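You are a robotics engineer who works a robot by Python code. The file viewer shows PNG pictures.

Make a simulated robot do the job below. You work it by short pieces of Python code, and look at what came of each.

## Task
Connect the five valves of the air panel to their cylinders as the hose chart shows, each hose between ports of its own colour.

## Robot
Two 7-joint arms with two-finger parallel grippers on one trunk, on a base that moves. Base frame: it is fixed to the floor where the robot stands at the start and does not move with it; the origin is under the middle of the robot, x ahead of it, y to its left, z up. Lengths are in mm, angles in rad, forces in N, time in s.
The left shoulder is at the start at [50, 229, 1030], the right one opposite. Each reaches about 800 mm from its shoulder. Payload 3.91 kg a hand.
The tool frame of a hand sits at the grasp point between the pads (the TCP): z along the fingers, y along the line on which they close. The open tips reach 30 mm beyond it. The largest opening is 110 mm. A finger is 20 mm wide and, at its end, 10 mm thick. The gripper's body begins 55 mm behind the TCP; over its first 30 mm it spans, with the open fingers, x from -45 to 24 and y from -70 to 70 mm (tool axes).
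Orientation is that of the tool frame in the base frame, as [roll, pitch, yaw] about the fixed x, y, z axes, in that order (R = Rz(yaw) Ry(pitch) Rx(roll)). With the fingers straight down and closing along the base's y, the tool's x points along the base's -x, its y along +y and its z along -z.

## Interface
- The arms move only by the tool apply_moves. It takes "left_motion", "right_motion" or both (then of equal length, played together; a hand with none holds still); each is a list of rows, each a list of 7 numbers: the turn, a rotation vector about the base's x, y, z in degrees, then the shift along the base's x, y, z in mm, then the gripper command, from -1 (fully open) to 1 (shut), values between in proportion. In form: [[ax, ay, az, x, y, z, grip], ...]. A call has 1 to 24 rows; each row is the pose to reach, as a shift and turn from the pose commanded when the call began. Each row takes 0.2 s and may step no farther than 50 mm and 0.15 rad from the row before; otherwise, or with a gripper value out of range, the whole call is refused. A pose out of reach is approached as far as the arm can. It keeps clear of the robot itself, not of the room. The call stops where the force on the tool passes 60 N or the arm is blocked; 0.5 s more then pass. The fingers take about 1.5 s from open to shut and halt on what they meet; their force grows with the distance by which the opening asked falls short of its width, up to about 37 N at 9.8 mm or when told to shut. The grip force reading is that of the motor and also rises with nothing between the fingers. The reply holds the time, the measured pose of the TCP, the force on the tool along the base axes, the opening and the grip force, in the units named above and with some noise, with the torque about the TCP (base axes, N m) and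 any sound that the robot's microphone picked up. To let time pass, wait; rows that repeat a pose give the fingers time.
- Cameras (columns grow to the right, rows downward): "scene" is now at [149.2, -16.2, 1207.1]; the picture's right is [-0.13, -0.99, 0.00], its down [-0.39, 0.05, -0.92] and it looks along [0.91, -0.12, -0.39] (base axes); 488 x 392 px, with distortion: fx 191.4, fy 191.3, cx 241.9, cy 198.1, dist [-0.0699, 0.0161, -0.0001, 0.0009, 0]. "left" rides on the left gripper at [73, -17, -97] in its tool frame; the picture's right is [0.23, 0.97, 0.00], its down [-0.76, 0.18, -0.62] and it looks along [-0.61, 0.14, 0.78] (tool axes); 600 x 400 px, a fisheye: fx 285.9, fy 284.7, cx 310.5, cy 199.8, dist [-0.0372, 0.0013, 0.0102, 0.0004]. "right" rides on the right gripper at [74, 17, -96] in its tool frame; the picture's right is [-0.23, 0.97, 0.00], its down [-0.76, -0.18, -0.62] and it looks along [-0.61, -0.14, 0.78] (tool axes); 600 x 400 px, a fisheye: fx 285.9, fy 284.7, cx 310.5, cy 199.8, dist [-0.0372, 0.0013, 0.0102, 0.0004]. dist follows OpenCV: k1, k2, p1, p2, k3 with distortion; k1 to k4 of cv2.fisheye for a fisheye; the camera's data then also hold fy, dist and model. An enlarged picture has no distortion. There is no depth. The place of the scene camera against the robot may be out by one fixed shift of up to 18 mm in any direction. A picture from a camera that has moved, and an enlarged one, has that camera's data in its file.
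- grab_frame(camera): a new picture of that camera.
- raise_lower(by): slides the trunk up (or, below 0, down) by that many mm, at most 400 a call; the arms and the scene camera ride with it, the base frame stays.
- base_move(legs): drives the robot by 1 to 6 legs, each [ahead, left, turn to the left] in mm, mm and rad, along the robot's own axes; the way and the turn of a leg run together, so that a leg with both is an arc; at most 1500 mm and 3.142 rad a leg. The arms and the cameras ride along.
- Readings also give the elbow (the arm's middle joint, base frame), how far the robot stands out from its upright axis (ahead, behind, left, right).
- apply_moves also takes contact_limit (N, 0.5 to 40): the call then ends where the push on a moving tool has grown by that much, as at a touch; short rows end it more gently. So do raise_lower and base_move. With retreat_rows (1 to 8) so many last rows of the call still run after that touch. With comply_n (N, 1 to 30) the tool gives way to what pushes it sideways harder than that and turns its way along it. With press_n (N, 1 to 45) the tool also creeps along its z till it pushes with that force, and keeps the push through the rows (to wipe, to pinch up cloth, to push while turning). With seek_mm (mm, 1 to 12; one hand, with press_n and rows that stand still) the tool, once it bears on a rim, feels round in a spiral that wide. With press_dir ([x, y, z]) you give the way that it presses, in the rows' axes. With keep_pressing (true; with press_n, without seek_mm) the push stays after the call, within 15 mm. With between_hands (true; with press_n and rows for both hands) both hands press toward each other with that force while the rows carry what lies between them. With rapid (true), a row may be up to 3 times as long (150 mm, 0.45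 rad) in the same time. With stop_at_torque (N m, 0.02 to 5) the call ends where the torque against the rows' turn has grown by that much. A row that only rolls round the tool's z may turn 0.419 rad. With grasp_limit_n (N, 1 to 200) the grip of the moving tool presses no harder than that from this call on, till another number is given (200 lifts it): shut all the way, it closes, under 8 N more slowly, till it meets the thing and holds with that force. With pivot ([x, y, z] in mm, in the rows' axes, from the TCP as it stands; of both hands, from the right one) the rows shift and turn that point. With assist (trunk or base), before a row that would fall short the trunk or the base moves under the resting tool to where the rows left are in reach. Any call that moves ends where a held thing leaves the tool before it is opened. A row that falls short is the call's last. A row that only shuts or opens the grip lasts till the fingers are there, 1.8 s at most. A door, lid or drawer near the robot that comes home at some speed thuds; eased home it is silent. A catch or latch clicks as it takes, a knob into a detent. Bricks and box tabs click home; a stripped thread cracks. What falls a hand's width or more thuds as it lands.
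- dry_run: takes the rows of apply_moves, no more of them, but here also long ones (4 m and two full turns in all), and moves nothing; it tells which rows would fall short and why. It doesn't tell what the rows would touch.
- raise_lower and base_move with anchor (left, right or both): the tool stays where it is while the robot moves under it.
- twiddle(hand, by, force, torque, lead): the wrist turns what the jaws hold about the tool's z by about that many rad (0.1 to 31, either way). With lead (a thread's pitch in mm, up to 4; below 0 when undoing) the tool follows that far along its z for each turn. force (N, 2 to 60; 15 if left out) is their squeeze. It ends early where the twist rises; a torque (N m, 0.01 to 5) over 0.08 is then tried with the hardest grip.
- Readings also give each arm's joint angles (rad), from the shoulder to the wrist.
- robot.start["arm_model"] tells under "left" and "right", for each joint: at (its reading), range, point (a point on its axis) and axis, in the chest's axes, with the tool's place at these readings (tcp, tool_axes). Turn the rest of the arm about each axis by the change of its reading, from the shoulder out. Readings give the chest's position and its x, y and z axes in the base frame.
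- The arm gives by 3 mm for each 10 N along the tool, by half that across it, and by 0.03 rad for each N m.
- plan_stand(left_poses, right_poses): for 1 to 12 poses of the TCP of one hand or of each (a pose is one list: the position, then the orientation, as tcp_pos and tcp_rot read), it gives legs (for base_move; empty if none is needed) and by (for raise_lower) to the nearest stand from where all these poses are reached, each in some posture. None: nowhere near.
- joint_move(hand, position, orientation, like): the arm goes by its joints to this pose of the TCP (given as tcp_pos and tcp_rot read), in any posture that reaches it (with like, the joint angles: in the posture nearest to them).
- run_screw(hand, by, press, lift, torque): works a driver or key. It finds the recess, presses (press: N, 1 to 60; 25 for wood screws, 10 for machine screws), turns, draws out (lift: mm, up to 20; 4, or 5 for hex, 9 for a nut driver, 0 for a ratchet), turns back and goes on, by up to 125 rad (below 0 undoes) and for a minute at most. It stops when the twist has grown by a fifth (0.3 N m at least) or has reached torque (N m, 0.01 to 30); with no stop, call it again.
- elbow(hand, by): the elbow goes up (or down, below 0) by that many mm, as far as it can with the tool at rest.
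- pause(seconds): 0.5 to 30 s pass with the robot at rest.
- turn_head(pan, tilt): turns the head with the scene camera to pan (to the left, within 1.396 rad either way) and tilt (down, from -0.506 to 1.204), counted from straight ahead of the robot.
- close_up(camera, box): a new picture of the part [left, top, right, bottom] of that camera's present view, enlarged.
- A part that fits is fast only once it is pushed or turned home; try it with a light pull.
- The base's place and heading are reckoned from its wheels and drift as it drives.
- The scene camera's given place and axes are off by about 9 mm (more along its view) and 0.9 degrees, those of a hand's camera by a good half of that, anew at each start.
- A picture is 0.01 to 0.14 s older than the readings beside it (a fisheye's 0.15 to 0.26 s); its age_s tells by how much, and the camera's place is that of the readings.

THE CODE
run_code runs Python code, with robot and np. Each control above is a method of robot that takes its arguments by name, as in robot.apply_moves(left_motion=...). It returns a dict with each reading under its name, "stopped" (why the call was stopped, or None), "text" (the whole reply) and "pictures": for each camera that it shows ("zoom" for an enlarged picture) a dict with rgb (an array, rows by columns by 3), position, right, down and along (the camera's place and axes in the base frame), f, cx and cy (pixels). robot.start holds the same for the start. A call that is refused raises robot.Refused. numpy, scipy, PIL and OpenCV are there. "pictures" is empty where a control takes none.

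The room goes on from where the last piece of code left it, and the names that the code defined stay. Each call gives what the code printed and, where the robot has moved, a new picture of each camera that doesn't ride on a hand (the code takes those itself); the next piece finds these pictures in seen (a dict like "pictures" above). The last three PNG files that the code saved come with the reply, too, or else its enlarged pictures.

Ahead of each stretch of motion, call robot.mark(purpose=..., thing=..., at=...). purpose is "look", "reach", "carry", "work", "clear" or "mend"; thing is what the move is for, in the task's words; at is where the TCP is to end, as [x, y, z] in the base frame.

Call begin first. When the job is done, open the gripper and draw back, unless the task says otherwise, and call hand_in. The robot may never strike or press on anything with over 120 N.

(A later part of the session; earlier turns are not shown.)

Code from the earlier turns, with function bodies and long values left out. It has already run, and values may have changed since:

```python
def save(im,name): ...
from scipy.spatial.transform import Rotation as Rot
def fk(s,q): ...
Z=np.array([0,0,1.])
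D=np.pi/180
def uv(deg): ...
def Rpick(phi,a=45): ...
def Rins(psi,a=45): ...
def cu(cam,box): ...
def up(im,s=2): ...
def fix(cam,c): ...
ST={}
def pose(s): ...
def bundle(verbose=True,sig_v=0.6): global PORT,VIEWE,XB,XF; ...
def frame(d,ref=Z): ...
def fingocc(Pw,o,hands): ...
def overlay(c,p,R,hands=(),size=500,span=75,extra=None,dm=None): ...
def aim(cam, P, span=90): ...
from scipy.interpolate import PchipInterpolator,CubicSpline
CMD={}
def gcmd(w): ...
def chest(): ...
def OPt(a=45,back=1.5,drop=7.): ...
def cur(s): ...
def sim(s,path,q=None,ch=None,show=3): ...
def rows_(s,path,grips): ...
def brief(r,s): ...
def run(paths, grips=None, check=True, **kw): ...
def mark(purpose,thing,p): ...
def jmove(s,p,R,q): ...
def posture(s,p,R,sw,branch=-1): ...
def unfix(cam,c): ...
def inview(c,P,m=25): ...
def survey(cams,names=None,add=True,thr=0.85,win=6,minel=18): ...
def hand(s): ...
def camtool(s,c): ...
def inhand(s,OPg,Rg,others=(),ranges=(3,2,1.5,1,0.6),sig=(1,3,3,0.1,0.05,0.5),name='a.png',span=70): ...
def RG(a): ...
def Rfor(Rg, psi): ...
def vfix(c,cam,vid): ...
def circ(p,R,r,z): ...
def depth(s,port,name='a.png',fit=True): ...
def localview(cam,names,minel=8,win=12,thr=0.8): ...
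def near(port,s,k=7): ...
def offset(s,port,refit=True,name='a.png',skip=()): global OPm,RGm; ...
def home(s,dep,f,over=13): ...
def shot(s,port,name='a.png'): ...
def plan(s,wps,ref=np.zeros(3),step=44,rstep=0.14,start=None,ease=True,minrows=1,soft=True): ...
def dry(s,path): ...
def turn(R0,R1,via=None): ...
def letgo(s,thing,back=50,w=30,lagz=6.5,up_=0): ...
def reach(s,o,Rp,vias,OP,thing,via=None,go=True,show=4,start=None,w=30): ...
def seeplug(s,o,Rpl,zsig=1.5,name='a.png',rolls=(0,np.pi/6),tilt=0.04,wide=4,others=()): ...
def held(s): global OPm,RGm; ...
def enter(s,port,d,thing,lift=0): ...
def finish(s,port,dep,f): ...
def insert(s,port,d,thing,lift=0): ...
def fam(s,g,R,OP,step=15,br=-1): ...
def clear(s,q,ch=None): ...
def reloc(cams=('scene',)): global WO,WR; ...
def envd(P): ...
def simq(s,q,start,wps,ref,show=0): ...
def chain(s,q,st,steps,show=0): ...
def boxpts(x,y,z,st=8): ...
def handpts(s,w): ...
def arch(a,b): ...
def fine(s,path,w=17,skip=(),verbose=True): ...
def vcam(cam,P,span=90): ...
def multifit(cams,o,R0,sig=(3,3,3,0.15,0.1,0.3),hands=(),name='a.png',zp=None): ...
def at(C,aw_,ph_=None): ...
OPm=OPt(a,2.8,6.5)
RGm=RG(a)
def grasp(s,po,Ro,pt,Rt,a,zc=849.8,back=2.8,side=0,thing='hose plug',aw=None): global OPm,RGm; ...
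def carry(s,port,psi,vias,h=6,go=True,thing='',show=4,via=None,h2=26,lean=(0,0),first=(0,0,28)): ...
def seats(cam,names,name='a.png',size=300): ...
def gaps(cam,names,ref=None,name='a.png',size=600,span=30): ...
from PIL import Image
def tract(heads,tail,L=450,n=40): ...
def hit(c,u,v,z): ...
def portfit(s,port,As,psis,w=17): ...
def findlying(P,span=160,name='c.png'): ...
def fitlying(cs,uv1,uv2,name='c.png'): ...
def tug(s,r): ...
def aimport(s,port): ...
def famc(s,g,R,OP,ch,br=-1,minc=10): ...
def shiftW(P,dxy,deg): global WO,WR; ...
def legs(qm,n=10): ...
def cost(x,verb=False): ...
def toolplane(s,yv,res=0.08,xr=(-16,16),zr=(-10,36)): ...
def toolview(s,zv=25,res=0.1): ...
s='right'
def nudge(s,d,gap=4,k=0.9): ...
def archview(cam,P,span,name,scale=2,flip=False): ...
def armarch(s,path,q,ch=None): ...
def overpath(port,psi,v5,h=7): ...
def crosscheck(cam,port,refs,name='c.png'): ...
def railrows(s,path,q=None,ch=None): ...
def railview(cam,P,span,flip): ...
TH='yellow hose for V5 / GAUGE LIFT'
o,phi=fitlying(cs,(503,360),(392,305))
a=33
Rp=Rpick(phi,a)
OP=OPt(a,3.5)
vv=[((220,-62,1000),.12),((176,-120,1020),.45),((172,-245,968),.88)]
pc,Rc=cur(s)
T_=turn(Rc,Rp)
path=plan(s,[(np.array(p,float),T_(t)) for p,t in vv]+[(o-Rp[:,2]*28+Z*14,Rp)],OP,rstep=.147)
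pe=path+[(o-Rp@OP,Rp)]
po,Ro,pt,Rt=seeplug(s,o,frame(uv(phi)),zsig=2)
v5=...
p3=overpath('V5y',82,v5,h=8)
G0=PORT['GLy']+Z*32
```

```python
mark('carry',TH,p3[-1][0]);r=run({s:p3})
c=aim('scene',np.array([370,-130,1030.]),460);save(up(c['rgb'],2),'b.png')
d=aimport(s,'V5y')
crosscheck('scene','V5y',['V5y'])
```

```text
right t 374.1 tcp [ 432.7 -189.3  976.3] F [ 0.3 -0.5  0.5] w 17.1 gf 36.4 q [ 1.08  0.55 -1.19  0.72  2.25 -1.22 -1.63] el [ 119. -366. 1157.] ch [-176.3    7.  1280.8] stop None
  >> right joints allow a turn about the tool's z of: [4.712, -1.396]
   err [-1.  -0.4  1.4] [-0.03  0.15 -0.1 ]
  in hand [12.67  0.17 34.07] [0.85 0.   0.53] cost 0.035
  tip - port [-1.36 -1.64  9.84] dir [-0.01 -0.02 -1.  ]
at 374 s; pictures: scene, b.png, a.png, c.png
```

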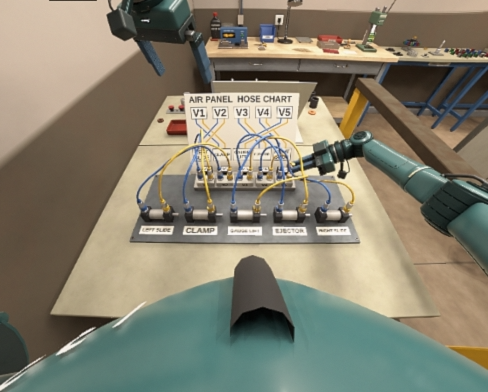

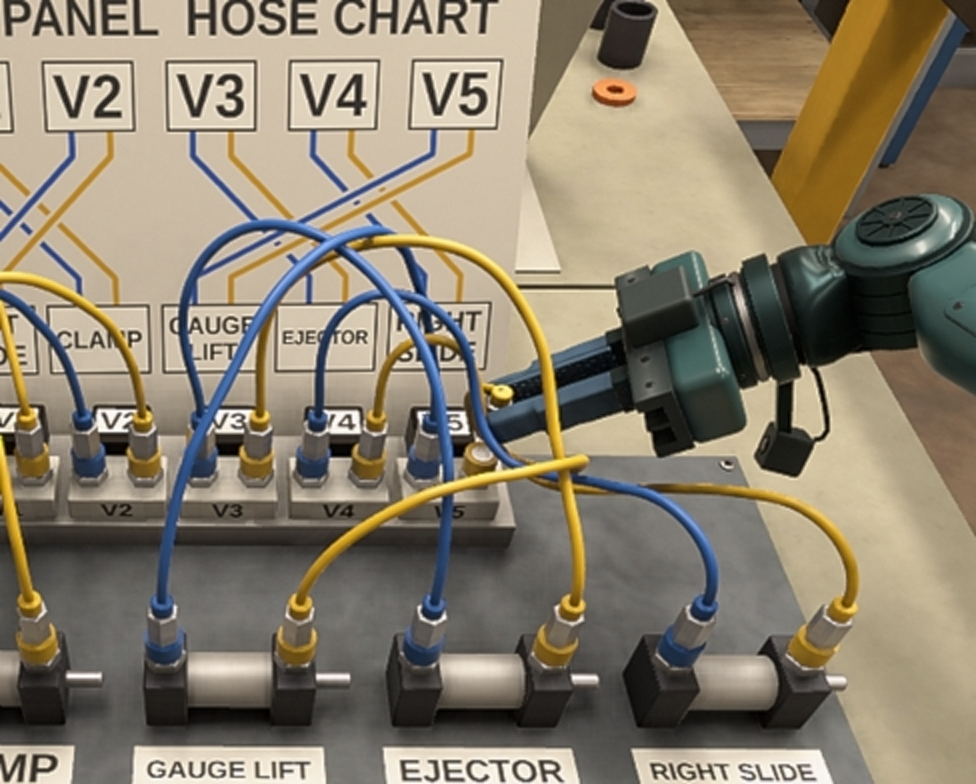

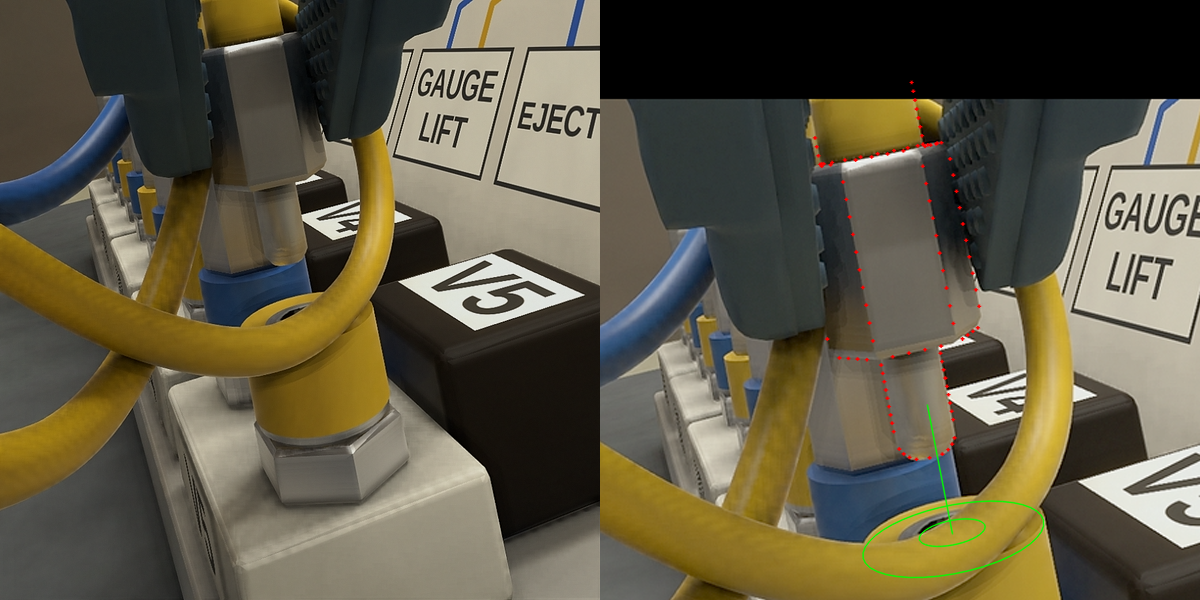

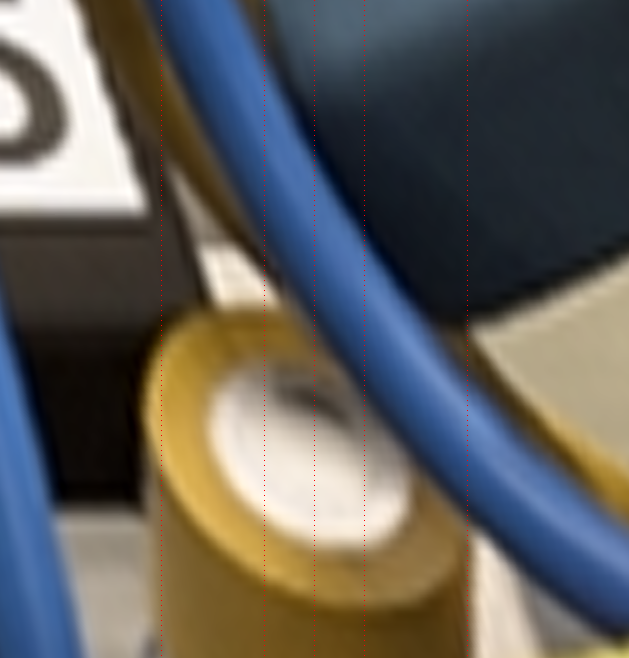

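```python
p,R=pose('left');c=robot.close_up(camera='left',box=[170,0,400,150])
c=aim('left',np.array([380,-170,990.]),300);Image.fromarray(c['rgb'][::-1,::-1]).resize((900,900),Image.LANCZOS).save('a.png')
c=aim('scene',np.array([390,-170,990.]),220);save(up(c['rgb'],2),'b.png')
g=robot.grab_frame(camera='right')['pictures']['right']['rgb'];save(up(g[::-1,::-1].copy(),2),'c.png')
```

```text
at 374 s; pictures: a.png, b.png, c.png
```

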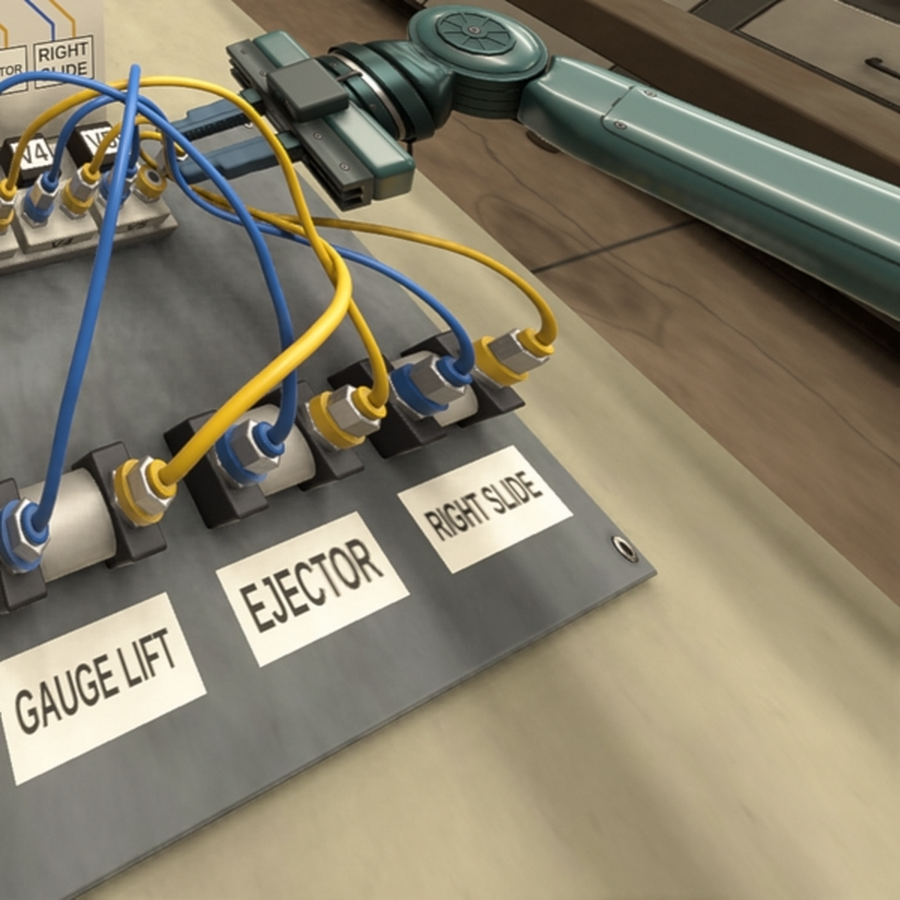

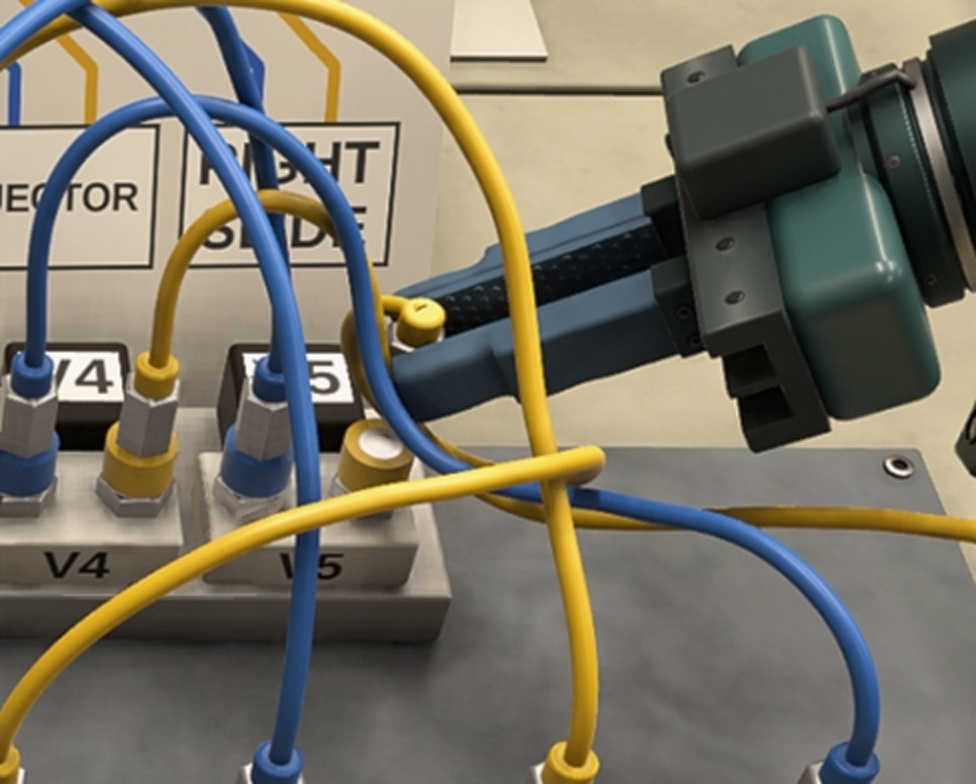

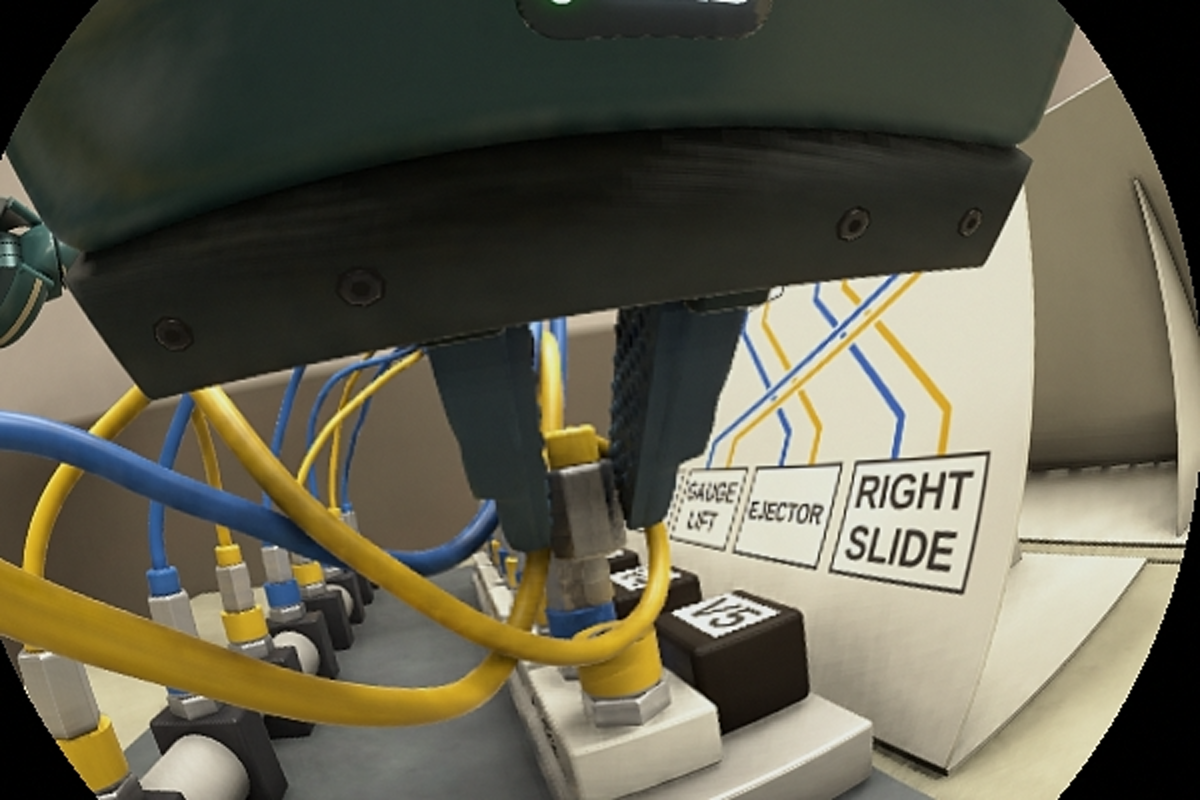

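```python
def twoviews(P=(370,-150,1060),sl=420,ss=480):
    c=aim('left',np.array(P,float),sl);Image.fromarray(c['rgb'][::-1,::-1]).resize((900,900),Image.LANCZOS).save('a.png')
    c=aim('scene',np.array(P,float),ss);save(up(c['rgb'],2),'b.png')
    g=robot.grab_frame(camera='right')['pictures']['right']['rgb'];save(up(g[::-1,::-1].copy(),1),'c.png')
back=p3[13:-2][::-1];back=back+[back[-1]]
for p,R in back:print(p.round(),R[:,2])
mark('mend',TH,back[-1][0]);r=run({s:back})
twoviews()
```

```text
[ 435. -191.  981.] [ 0.12  0.83 -0.54]
[ 440. -202.  999.] [ 0.12  0.82 -0.56]
[ 457. -228. 1020.] [ 0.12  0.77 -0.63]
[ 462. -235. 1048.] [ 0.11  0.68 -0.73]
[ 464. -236. 1076.] [ 0.1   0.57 -0.81]
[ 465. -233. 1102.] [ 0.09  0.45 -0.89]
[ 463. -229. 1126.] [ 0.07  0.33 -0.94]
[ 463. -229. 1126.] [ 0.07  0.33 -0.94]
right t 376.3 tcp [ 463.6 -229.5 1127.8] F [-0.4  0.5 -0.6] w 17.0 gf 37.1 q [ 1.6   0.5  -1.52  0.78  1.84 -1.47 -1.01] el [ 157. -355. 1291.] ch [-176.1    6.8 1280.5] stop None
  >> right joints allow a turn about the tool's z of: [4.014, -1.92]
   err [ 0.2 -0.5  2.2] [-0.12  0.05 -0.36]
at 376 s; pictures: scene, a.png, b.png, c.png
```

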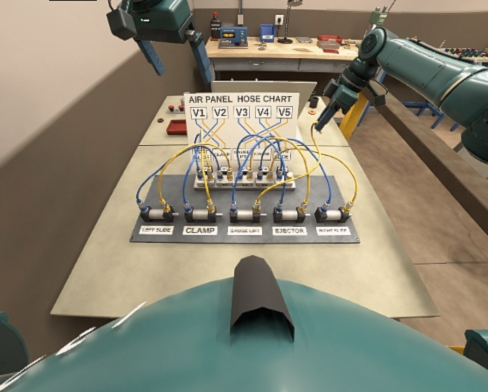

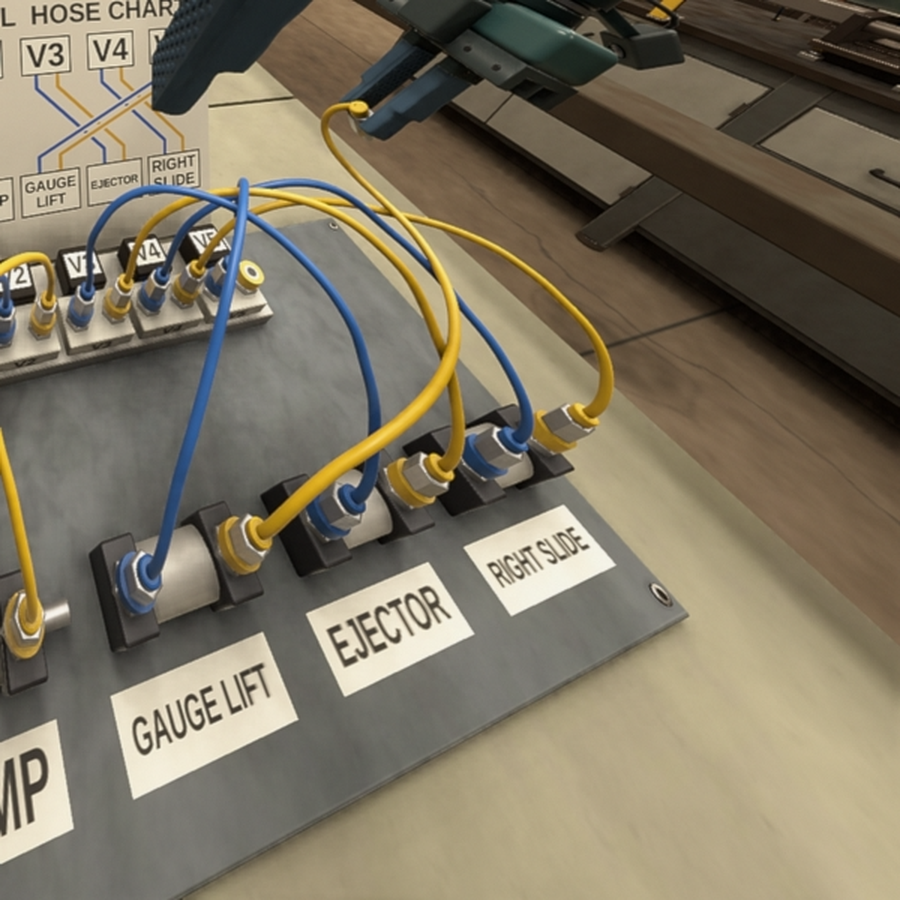

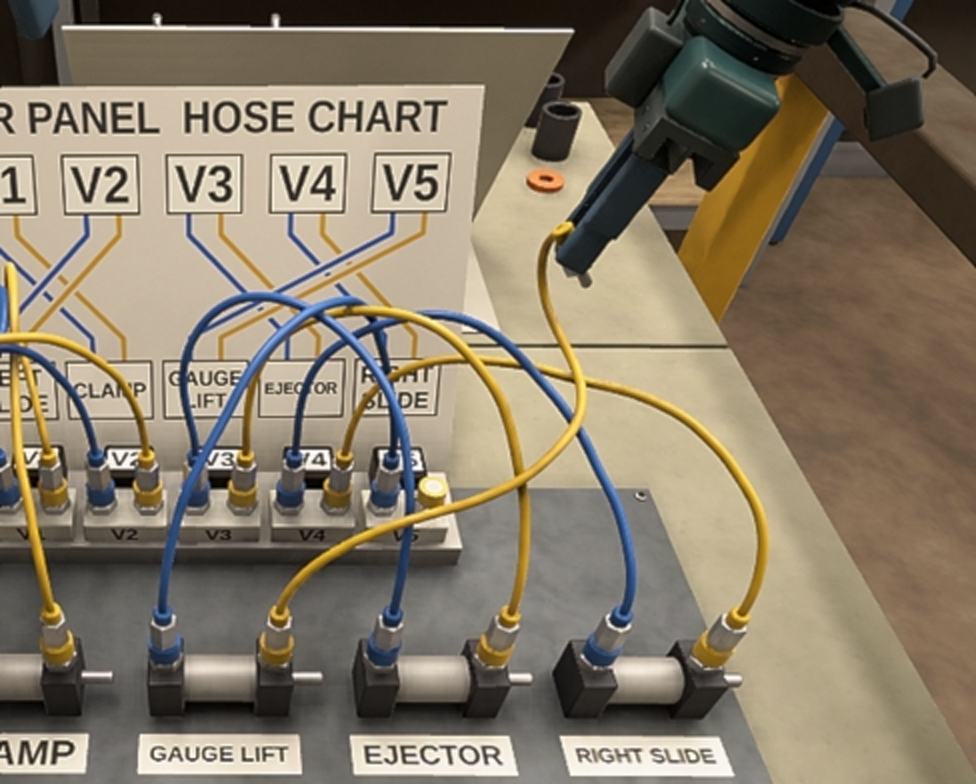

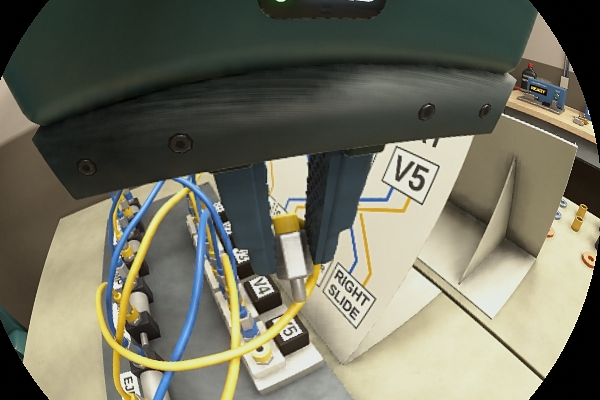

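```python
p,R=pose(s);pb_=p+R@(OPm-RGm[:,2]*33);print(pb_,R@RGm[:,2],ST['right_torque'])
c=aim('left',pb_,70);Image.fromarray(c['rgb'][::-1,::-1]).resize((800,800),Image.LANCZOS).save('a.png')
c=aim('scene',pb_,70);save(up(c['rgb'],2),'b.png')
c=aim('right',pb_+R@RGm[:,2]*15,80);Image.fromarray(c['rgb'][::-1,::-1]).resize((800,800),Image.LANCZOS).save('c.png')
```

```text
[ 468.93 -210.17 1117.19] [-0.2  -0.59 -0.78] [0.02, 0.02, -0.03]
at 376 s; pictures: a.png, b.png, c.png
```

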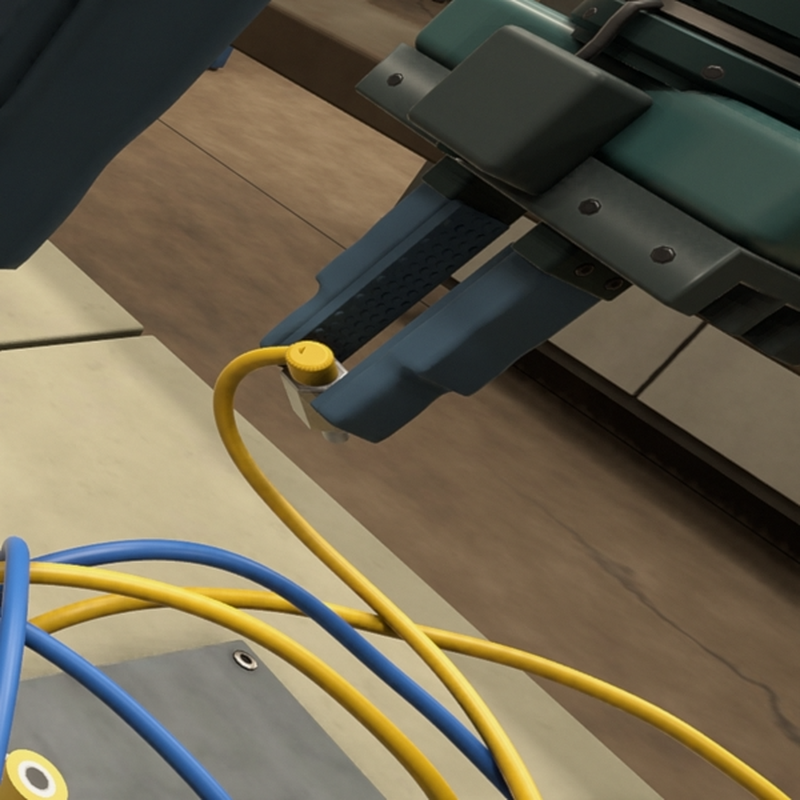

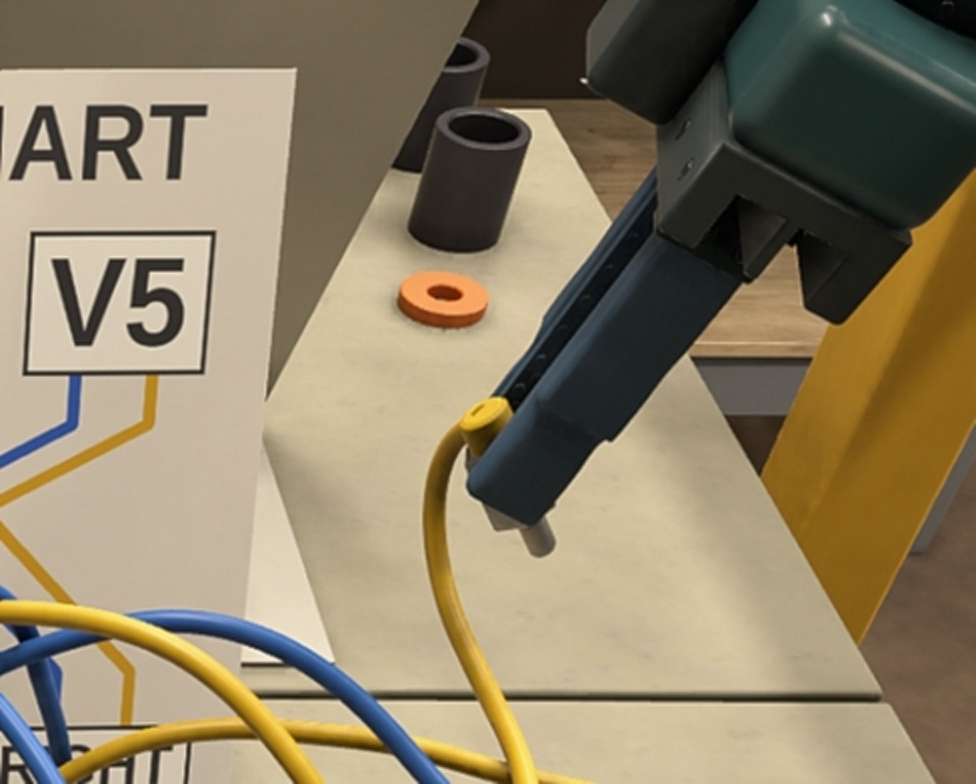

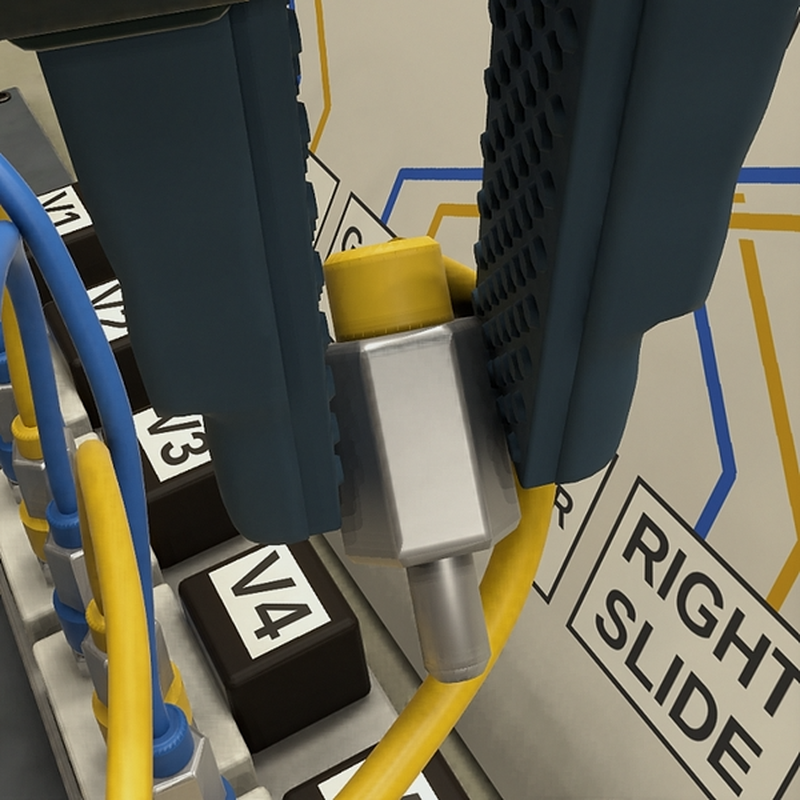

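```python
def Rtilt(az,pit,aa=33): return Rot.from_rotvec(np.cross(uv(az),-Z)*pit*D).as_matrix()@Rpick(az,aa)
pc,Rc=cur(s);Rtop=Rtilt(288,8);T4=turn(Rc,Rtop)
pu=plan(s,[(np.array([430,-210,1180.]),T4(.45)),(np.array([385,-178,1280.]),Rtop)],OPm,rstep=.147,step=38)
qtop=sim(s,pu,show=2);dry(s,pu)
print([int(np.linalg.norm(p+R@(OPm-RGm[:,2]*33)-G0)) for p,R in pu])
print(pose('left')[0],fk('left',ST['left_joint angles'])[2][5]+chest(),fk(s,qtop)[2][5]+chest())
```

```text
1 [ 448. -214. 1170.] [ 1.71  0.47 -1.58  0.87  1.77 -1.58 -1.01] [ 157. -344. 1320.] 0.0
3 [ 425. -194. 1221.] [ 1.84  0.41 -1.64  0.96  1.69 -1.72 -1.03] [ 156. -327. 1356.] 0.0
5 [ 401. -173. 1268.] [ 1.95  0.34 -1.69  1.05  1.63 -1.85 -1.08] [ 152. -306. 1390.] 0.0
7 [ 380. -155. 1302.] [ 2.03  0.28 -1.72  1.12  1.59 -1.95 -1.14] [ 147. -289. 1413.] 0.0
9 [ 377. -153. 1306.] [ 2.04  0.27 -1.72  1.12  1.59 -1.96 -1.14] [ 146. -287. 1416.] 0.0
rows 10 clear {'table': 340, 'rail': 192, 'wall': 583, 'chart': 152, 'panel': 271, 'self': 69} err 0.0
DRY every row is in reach
[293, 298, 305, 313, 322, 333, 345, 351, 353, 353]
[ 386.71  136.44 1290.  ] [ 321.93  165.57 1467.57] [ 352.3   -77.03 1477.75]
at 376 s; pictures: scene
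```

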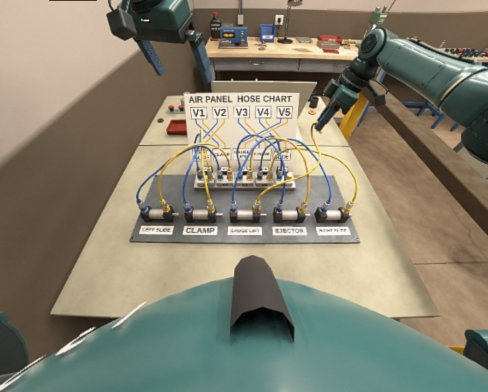

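```python
Rtop=Rtilt(288,14);T4=turn(Rc,Rtop)
pu=plan(s,[(np.array([425,-210,1180.]),T4(.45)),(np.array([385,-178,1280.]),Rtop)],OPm,rstep=.147,step=34)
mark('mend',TH,pu[-1][0]);r=run({s:pu})
twoviews(P=(350,-130,1130),sl=380,ss=520)
```

```text
right t 378.6 tcp [ 375.8 -155.7 1309.2] F [-0.1  0.2 -0.1] w 17.1 gf 37.0 q [ 2.11  0.29 -1.83  1.11  1.76 -1.87 -1.16] el [ 137. -294. 1435.] ch [-175.9    7.9 1281.8] stop None
  >> right joints allow a turn about the tool's z of: [4.189, -1.745]
   err [-2.2  0.3  1.1] [ 0.13 -0.11 -0.15]
at 379 s; pictures: scene, a.png, b.png, c.png
```

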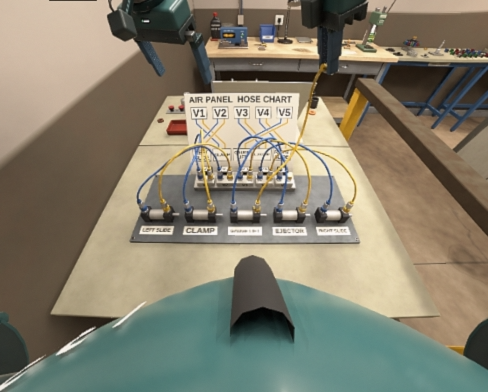

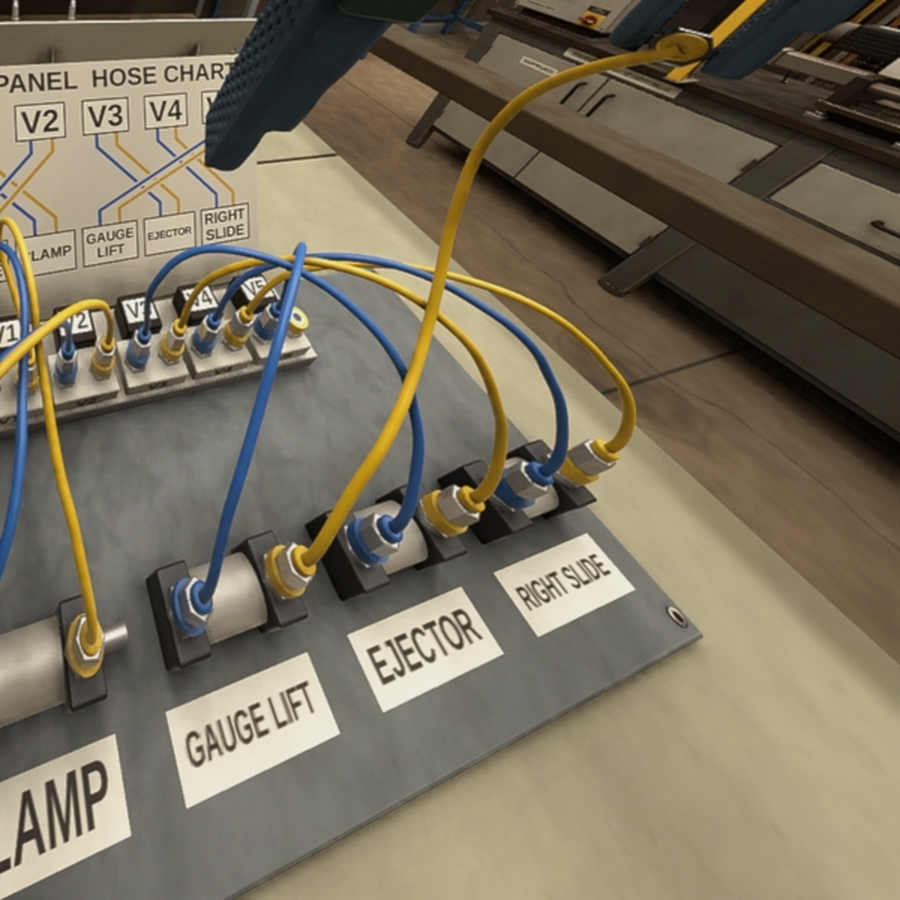

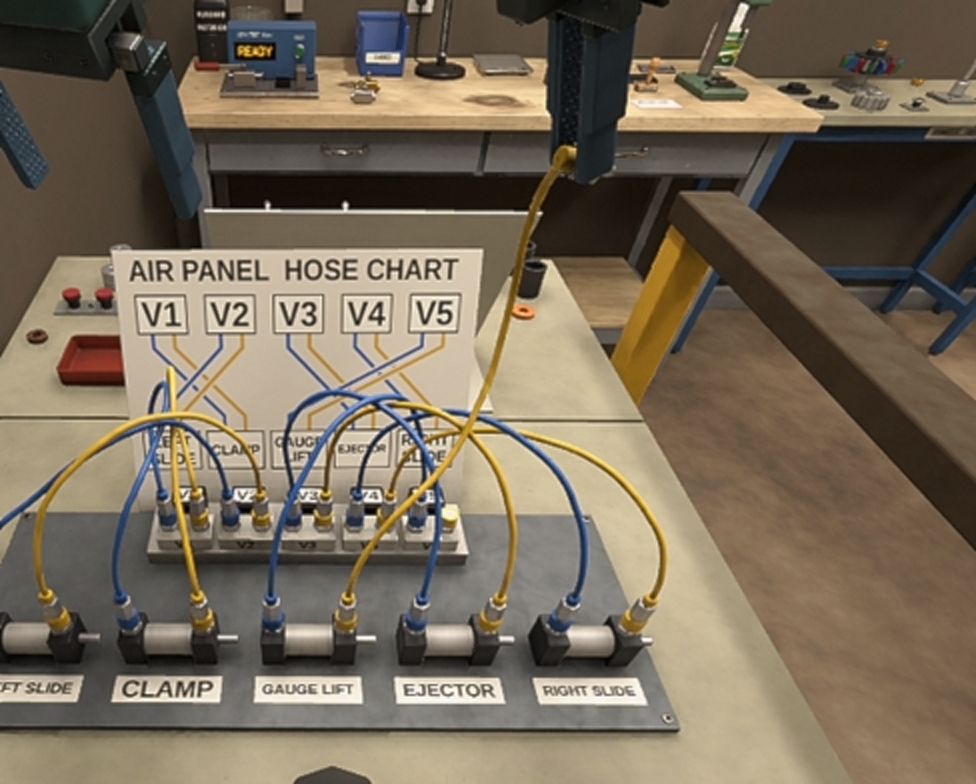

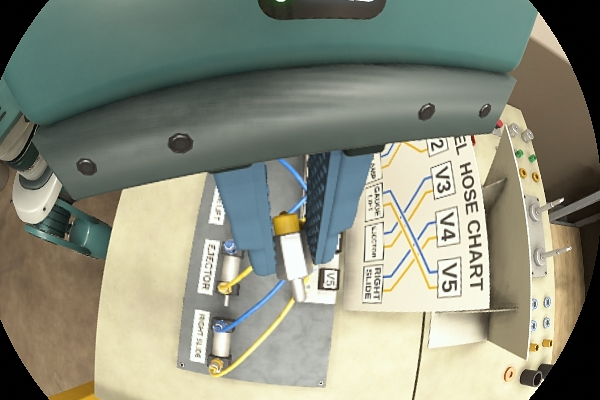

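```python
p,R=pose(s);pb_=p+R@(OPm-RGm[:,2]*33);print(pb_,R@RGm[:,2])
cL=aim('left',pb_+[0,0,-20],110);Image.fromarray(cL['rgb'][::-1,::-1]).resize((900,900),Image.LANCZOS).save('a.png')
cS=aim('scene',pb_+[0,0,-20],110);save(up(cS['rgb'],2),'b.png')
c=aim('right',pb_+R@RGm[:,2]*5,90);Image.fromarray(c['rgb'][::-1,::-1]).resize((800,800),Image.LANCZOS).save('c.png')
print(cL['position'],cS['position'],cL['rgb'].shape,cS['rgb'].shape)
```

```text
[ 373.05 -146.99 1288.43] [ 0.29 -0.93 -0.22]
[ 284.5   156.62 1348.7 ] [ -54.63   12.72 1410.94] (600, 600, 3) (392, 488, 3)
at 379 s; pictures: a.png, b.png, c.png
```

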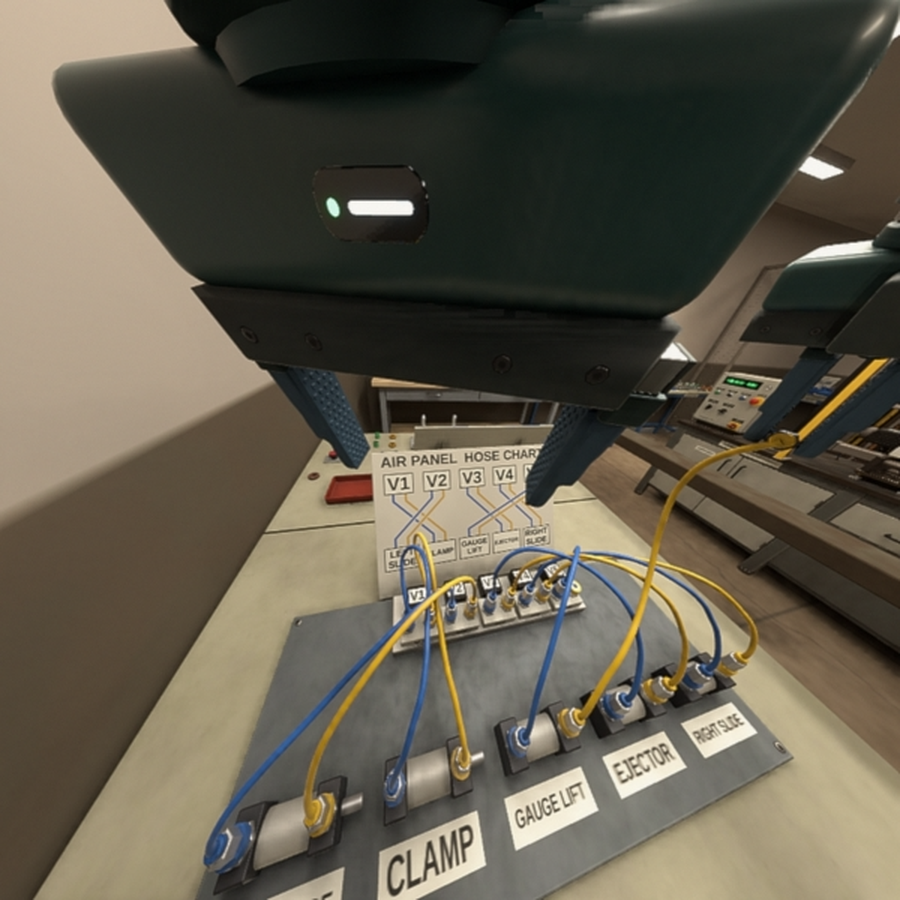

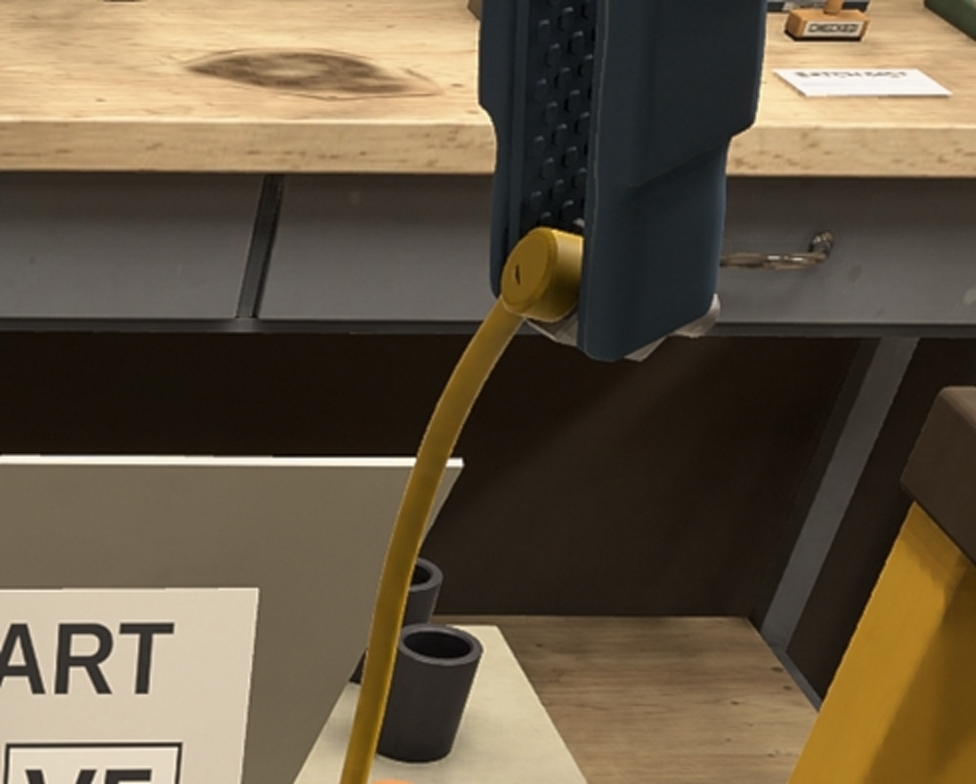

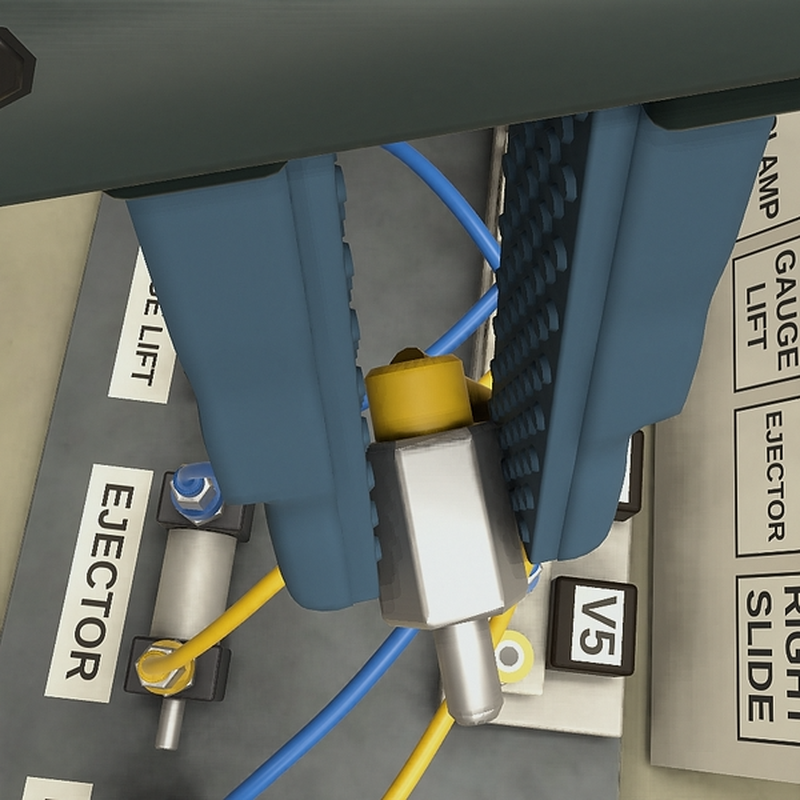

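```python
cS=aim('scene',np.array([340,-100,1120.]),400);imS=up(cS['rgb'],2);save(imS,'a.png')
cL=fix('left',cu('left',[0,0,330,400]));print(cL['rgb'].shape)
cL=aim('left',np.array([350,-100,1130.]),300);Image.fromarray(cL['rgb']).resize((900,900),Image.LANCZOS).save('b.png');print(cL['rgb'].shape)
t=[]
for n,psi_ in(('GLy',18),('GLb',25),('EJb',-30),('EJy',-33)):
    c=aim('scene',PORT[n]+Z*12,50);R0_=Rins(psi_,33)@RG(33);t.append(overlay(c,PORT[n]+Z*.5,R0_,(),size=300,span=50))
save(np.hstack(t),'c.png')
```

```text
(600, 600, 3)
(600, 600, 3)
at 379 s; pictures: a.png, b.png, c.png
```

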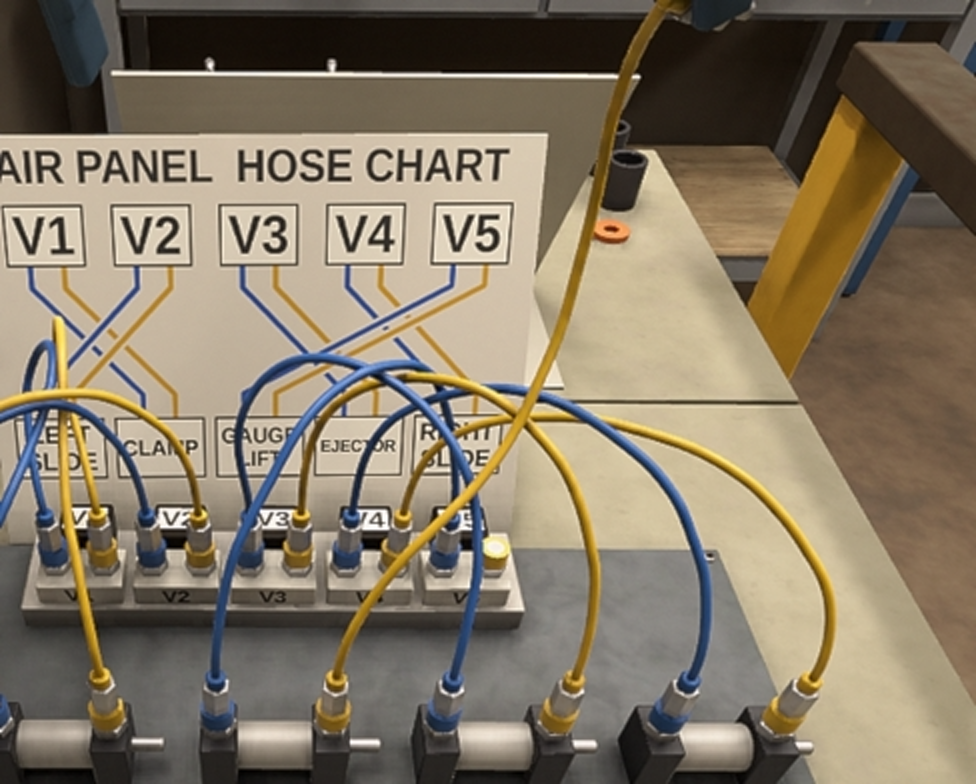

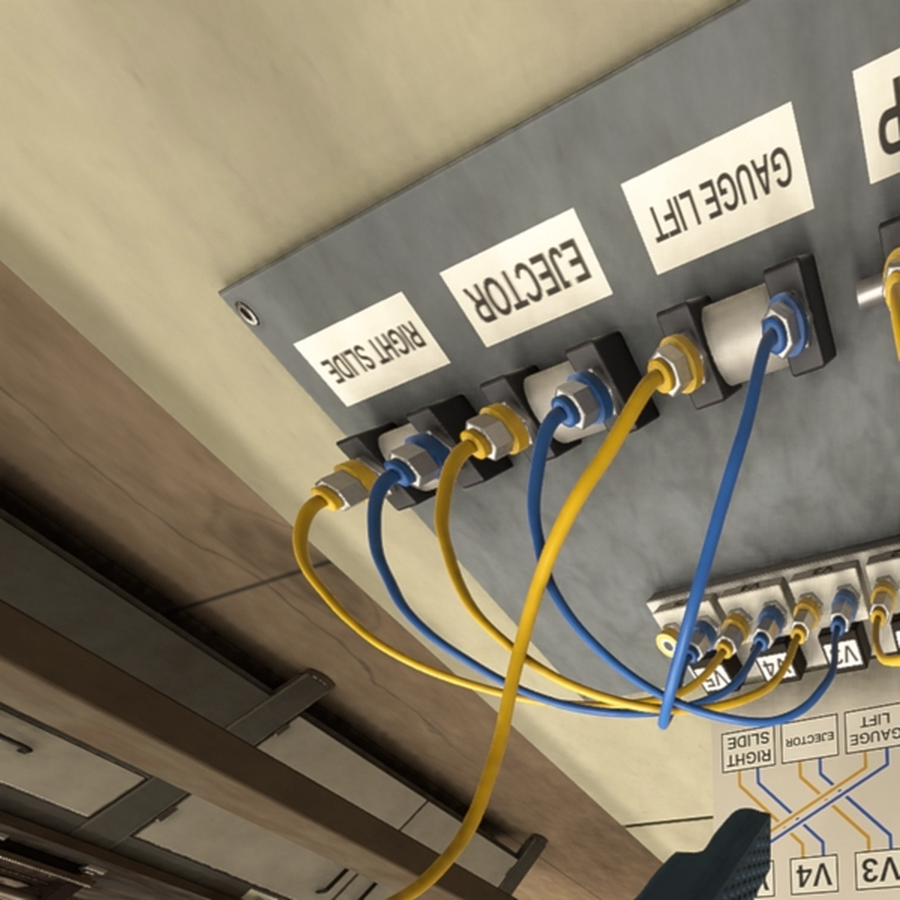

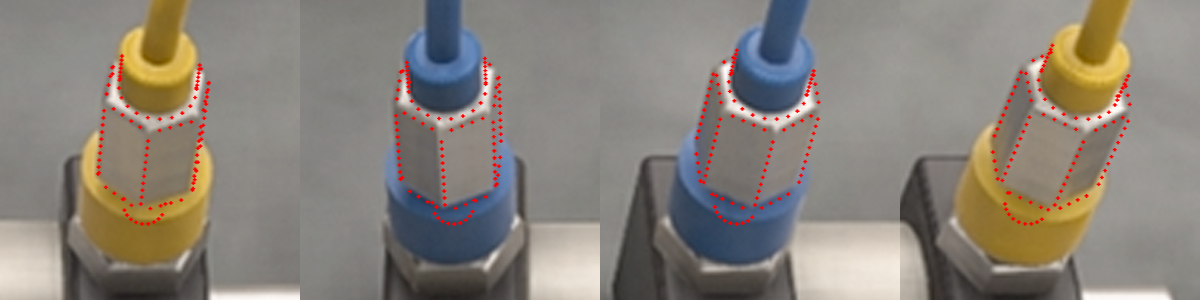

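```python
def rays(c,pts,sc,n=200):
    pts=np.array(pts,float)/sc;t=np.r_[0,np.cumsum(np.linalg.norm(np.diff(pts,axis=0),axis=1))];U=PchipInterpolator(t,pts)(np.linspace(0,t[-1],n))
    d=c['along']+np.outer((U[:,0]-c['cx'])/c['f'],c['right'])+np.outer((U[:,1]-c['cy'])/c['f'],c['down']);return d/np.linalg.norm(d,axis=1)[:,None]
def tri2(c1,p1,s1,c2,p2,s2,n=16):
    A=rays(c1,p1,s1,n);B=rays(c2,p2,s2,400);w=c2['position']-c1['position'];out=[]
    for a_ in A:
        nn=np.cross(a_,B);e=np.abs(nn@w)/np.linalg.norm(nn,axis=1);j=e.argmin();t=np.linalg.lstsq(np.c_[a_,-B[j]],w,rcond=None)[0];out.append(np.r_[c1['position']+a_*t[0],e[j]])
    return np.array(out)
C3=tri2(cL,[(655,378),(620,430),(585,488),(555,545),(533,600),(515,680),(498,750),(475,820),(440,868),(400,898)],1.5,cS,[(337,675),(350,635),(375,592),(410,555),(450,515),(490,470),(525,420),(548,360),(570,295),(590,220),(605,150),(622,80),(645,30),(665,0)],2)
print(C3.round());Pp=np.vstack([C3[:,:3],pb_]);print(np.linalg.norm(np.diff(Pp,axis=0),axis=1).sum())
```

```text
[[ 294.  -40.  957.    0.]
 [ 301.  -45.  989.    0.]
 [ 308.  -55. 1010.    0.]
 [ 315.  -68. 1026.    0.]
 [ 323.  -82. 1039.    0.]
 [ 332.  -97. 1052.    0.]
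 [ 342. -112. 1065.    0.]
 [ 354. -125. 1078.    0.]
 [ 367. -137. 1093.    0.]
 [ 378. -144. 1113.    0.]
 [ 389. -150. 1134.    0.]
 [ 399. -154. 1156.    0.]
 [ 406. -156. 1180.    0.]
 [ 409. -155. 1204.    0.]
 [ 408. -153. 1226.    0.]
 [ 403. -151. 1245.    0.]]
405.322837871657
at 379 s; pictures: none, as the robot has not moved
```

```python
def minrot(a_,b_):
    a_=a_/np.linalg.norm(a_);b_=b_/np.linalg.norm(b_);v=np.cross(a_,b_);n_=np.linalg.norm(v)
    return np.eye(3) if n_<1e-9 else Rot.from_rotvec(v/n_*np.arctan2(n_,a_@b_)).as_matrix()
def twist(Pp,u0,Rtail):
    t=Z.copy();u=u0.copy()
    for dv in np.diff(Pp,axis=0):u=minrot(t,dv)@u;t=dv/np.linalg.norm(dv)
    Rh=np.array([np.cross(u,t),u,t]).T;th=Rot.from_matrix(Rtail@Rh.T).magnitude()/D
    sw=np.arccos(t@Rtail[:,2])/D;u=minrot(t,Rtail[:,2])@u
    return np.round([np.arctan2(np.cross(u,Rtail[:,1])@Rtail[:,2],u@Rtail[:,1])/D,sw,th])
p,R=pose(s);Rt_=R@RG(33);print('up',Rt_[:,1])
Pn=np.vstack([C3[:,:3],[390,-149,1268],pb_])
print('now  T,swing,total',twist(Pn,uv(198),Rt_))
print('final',twist(arch('GLy','V5y'),uv(198),Rins(82,33)@RG(33)))
for nm,(c_,v_,p1,p2) in {'b5':('GLb','V5b',25,84),'y4':('RSy','V4y',-55,-43),'b4':('RSb','V4b',-38,-30),'b3':('EJb','V3b',-30,0)}.items():print(nm,twist(arch(c_,v_),uv(p1+180),Rins(p2,33)@RG(33)))
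```

```text
up [ 0.07 -0.23  0.97]
now  T,swing,total [-157.  116.  168.]
final [-3.  1.  3.]
b5 [-27.   1.  27.]
y4 [34.  2. 34.]
b4 [-5.  2.  5.]
b3 [-69.   1.  69.]
at 379 s; pictures: none, as the robot has not moved
```

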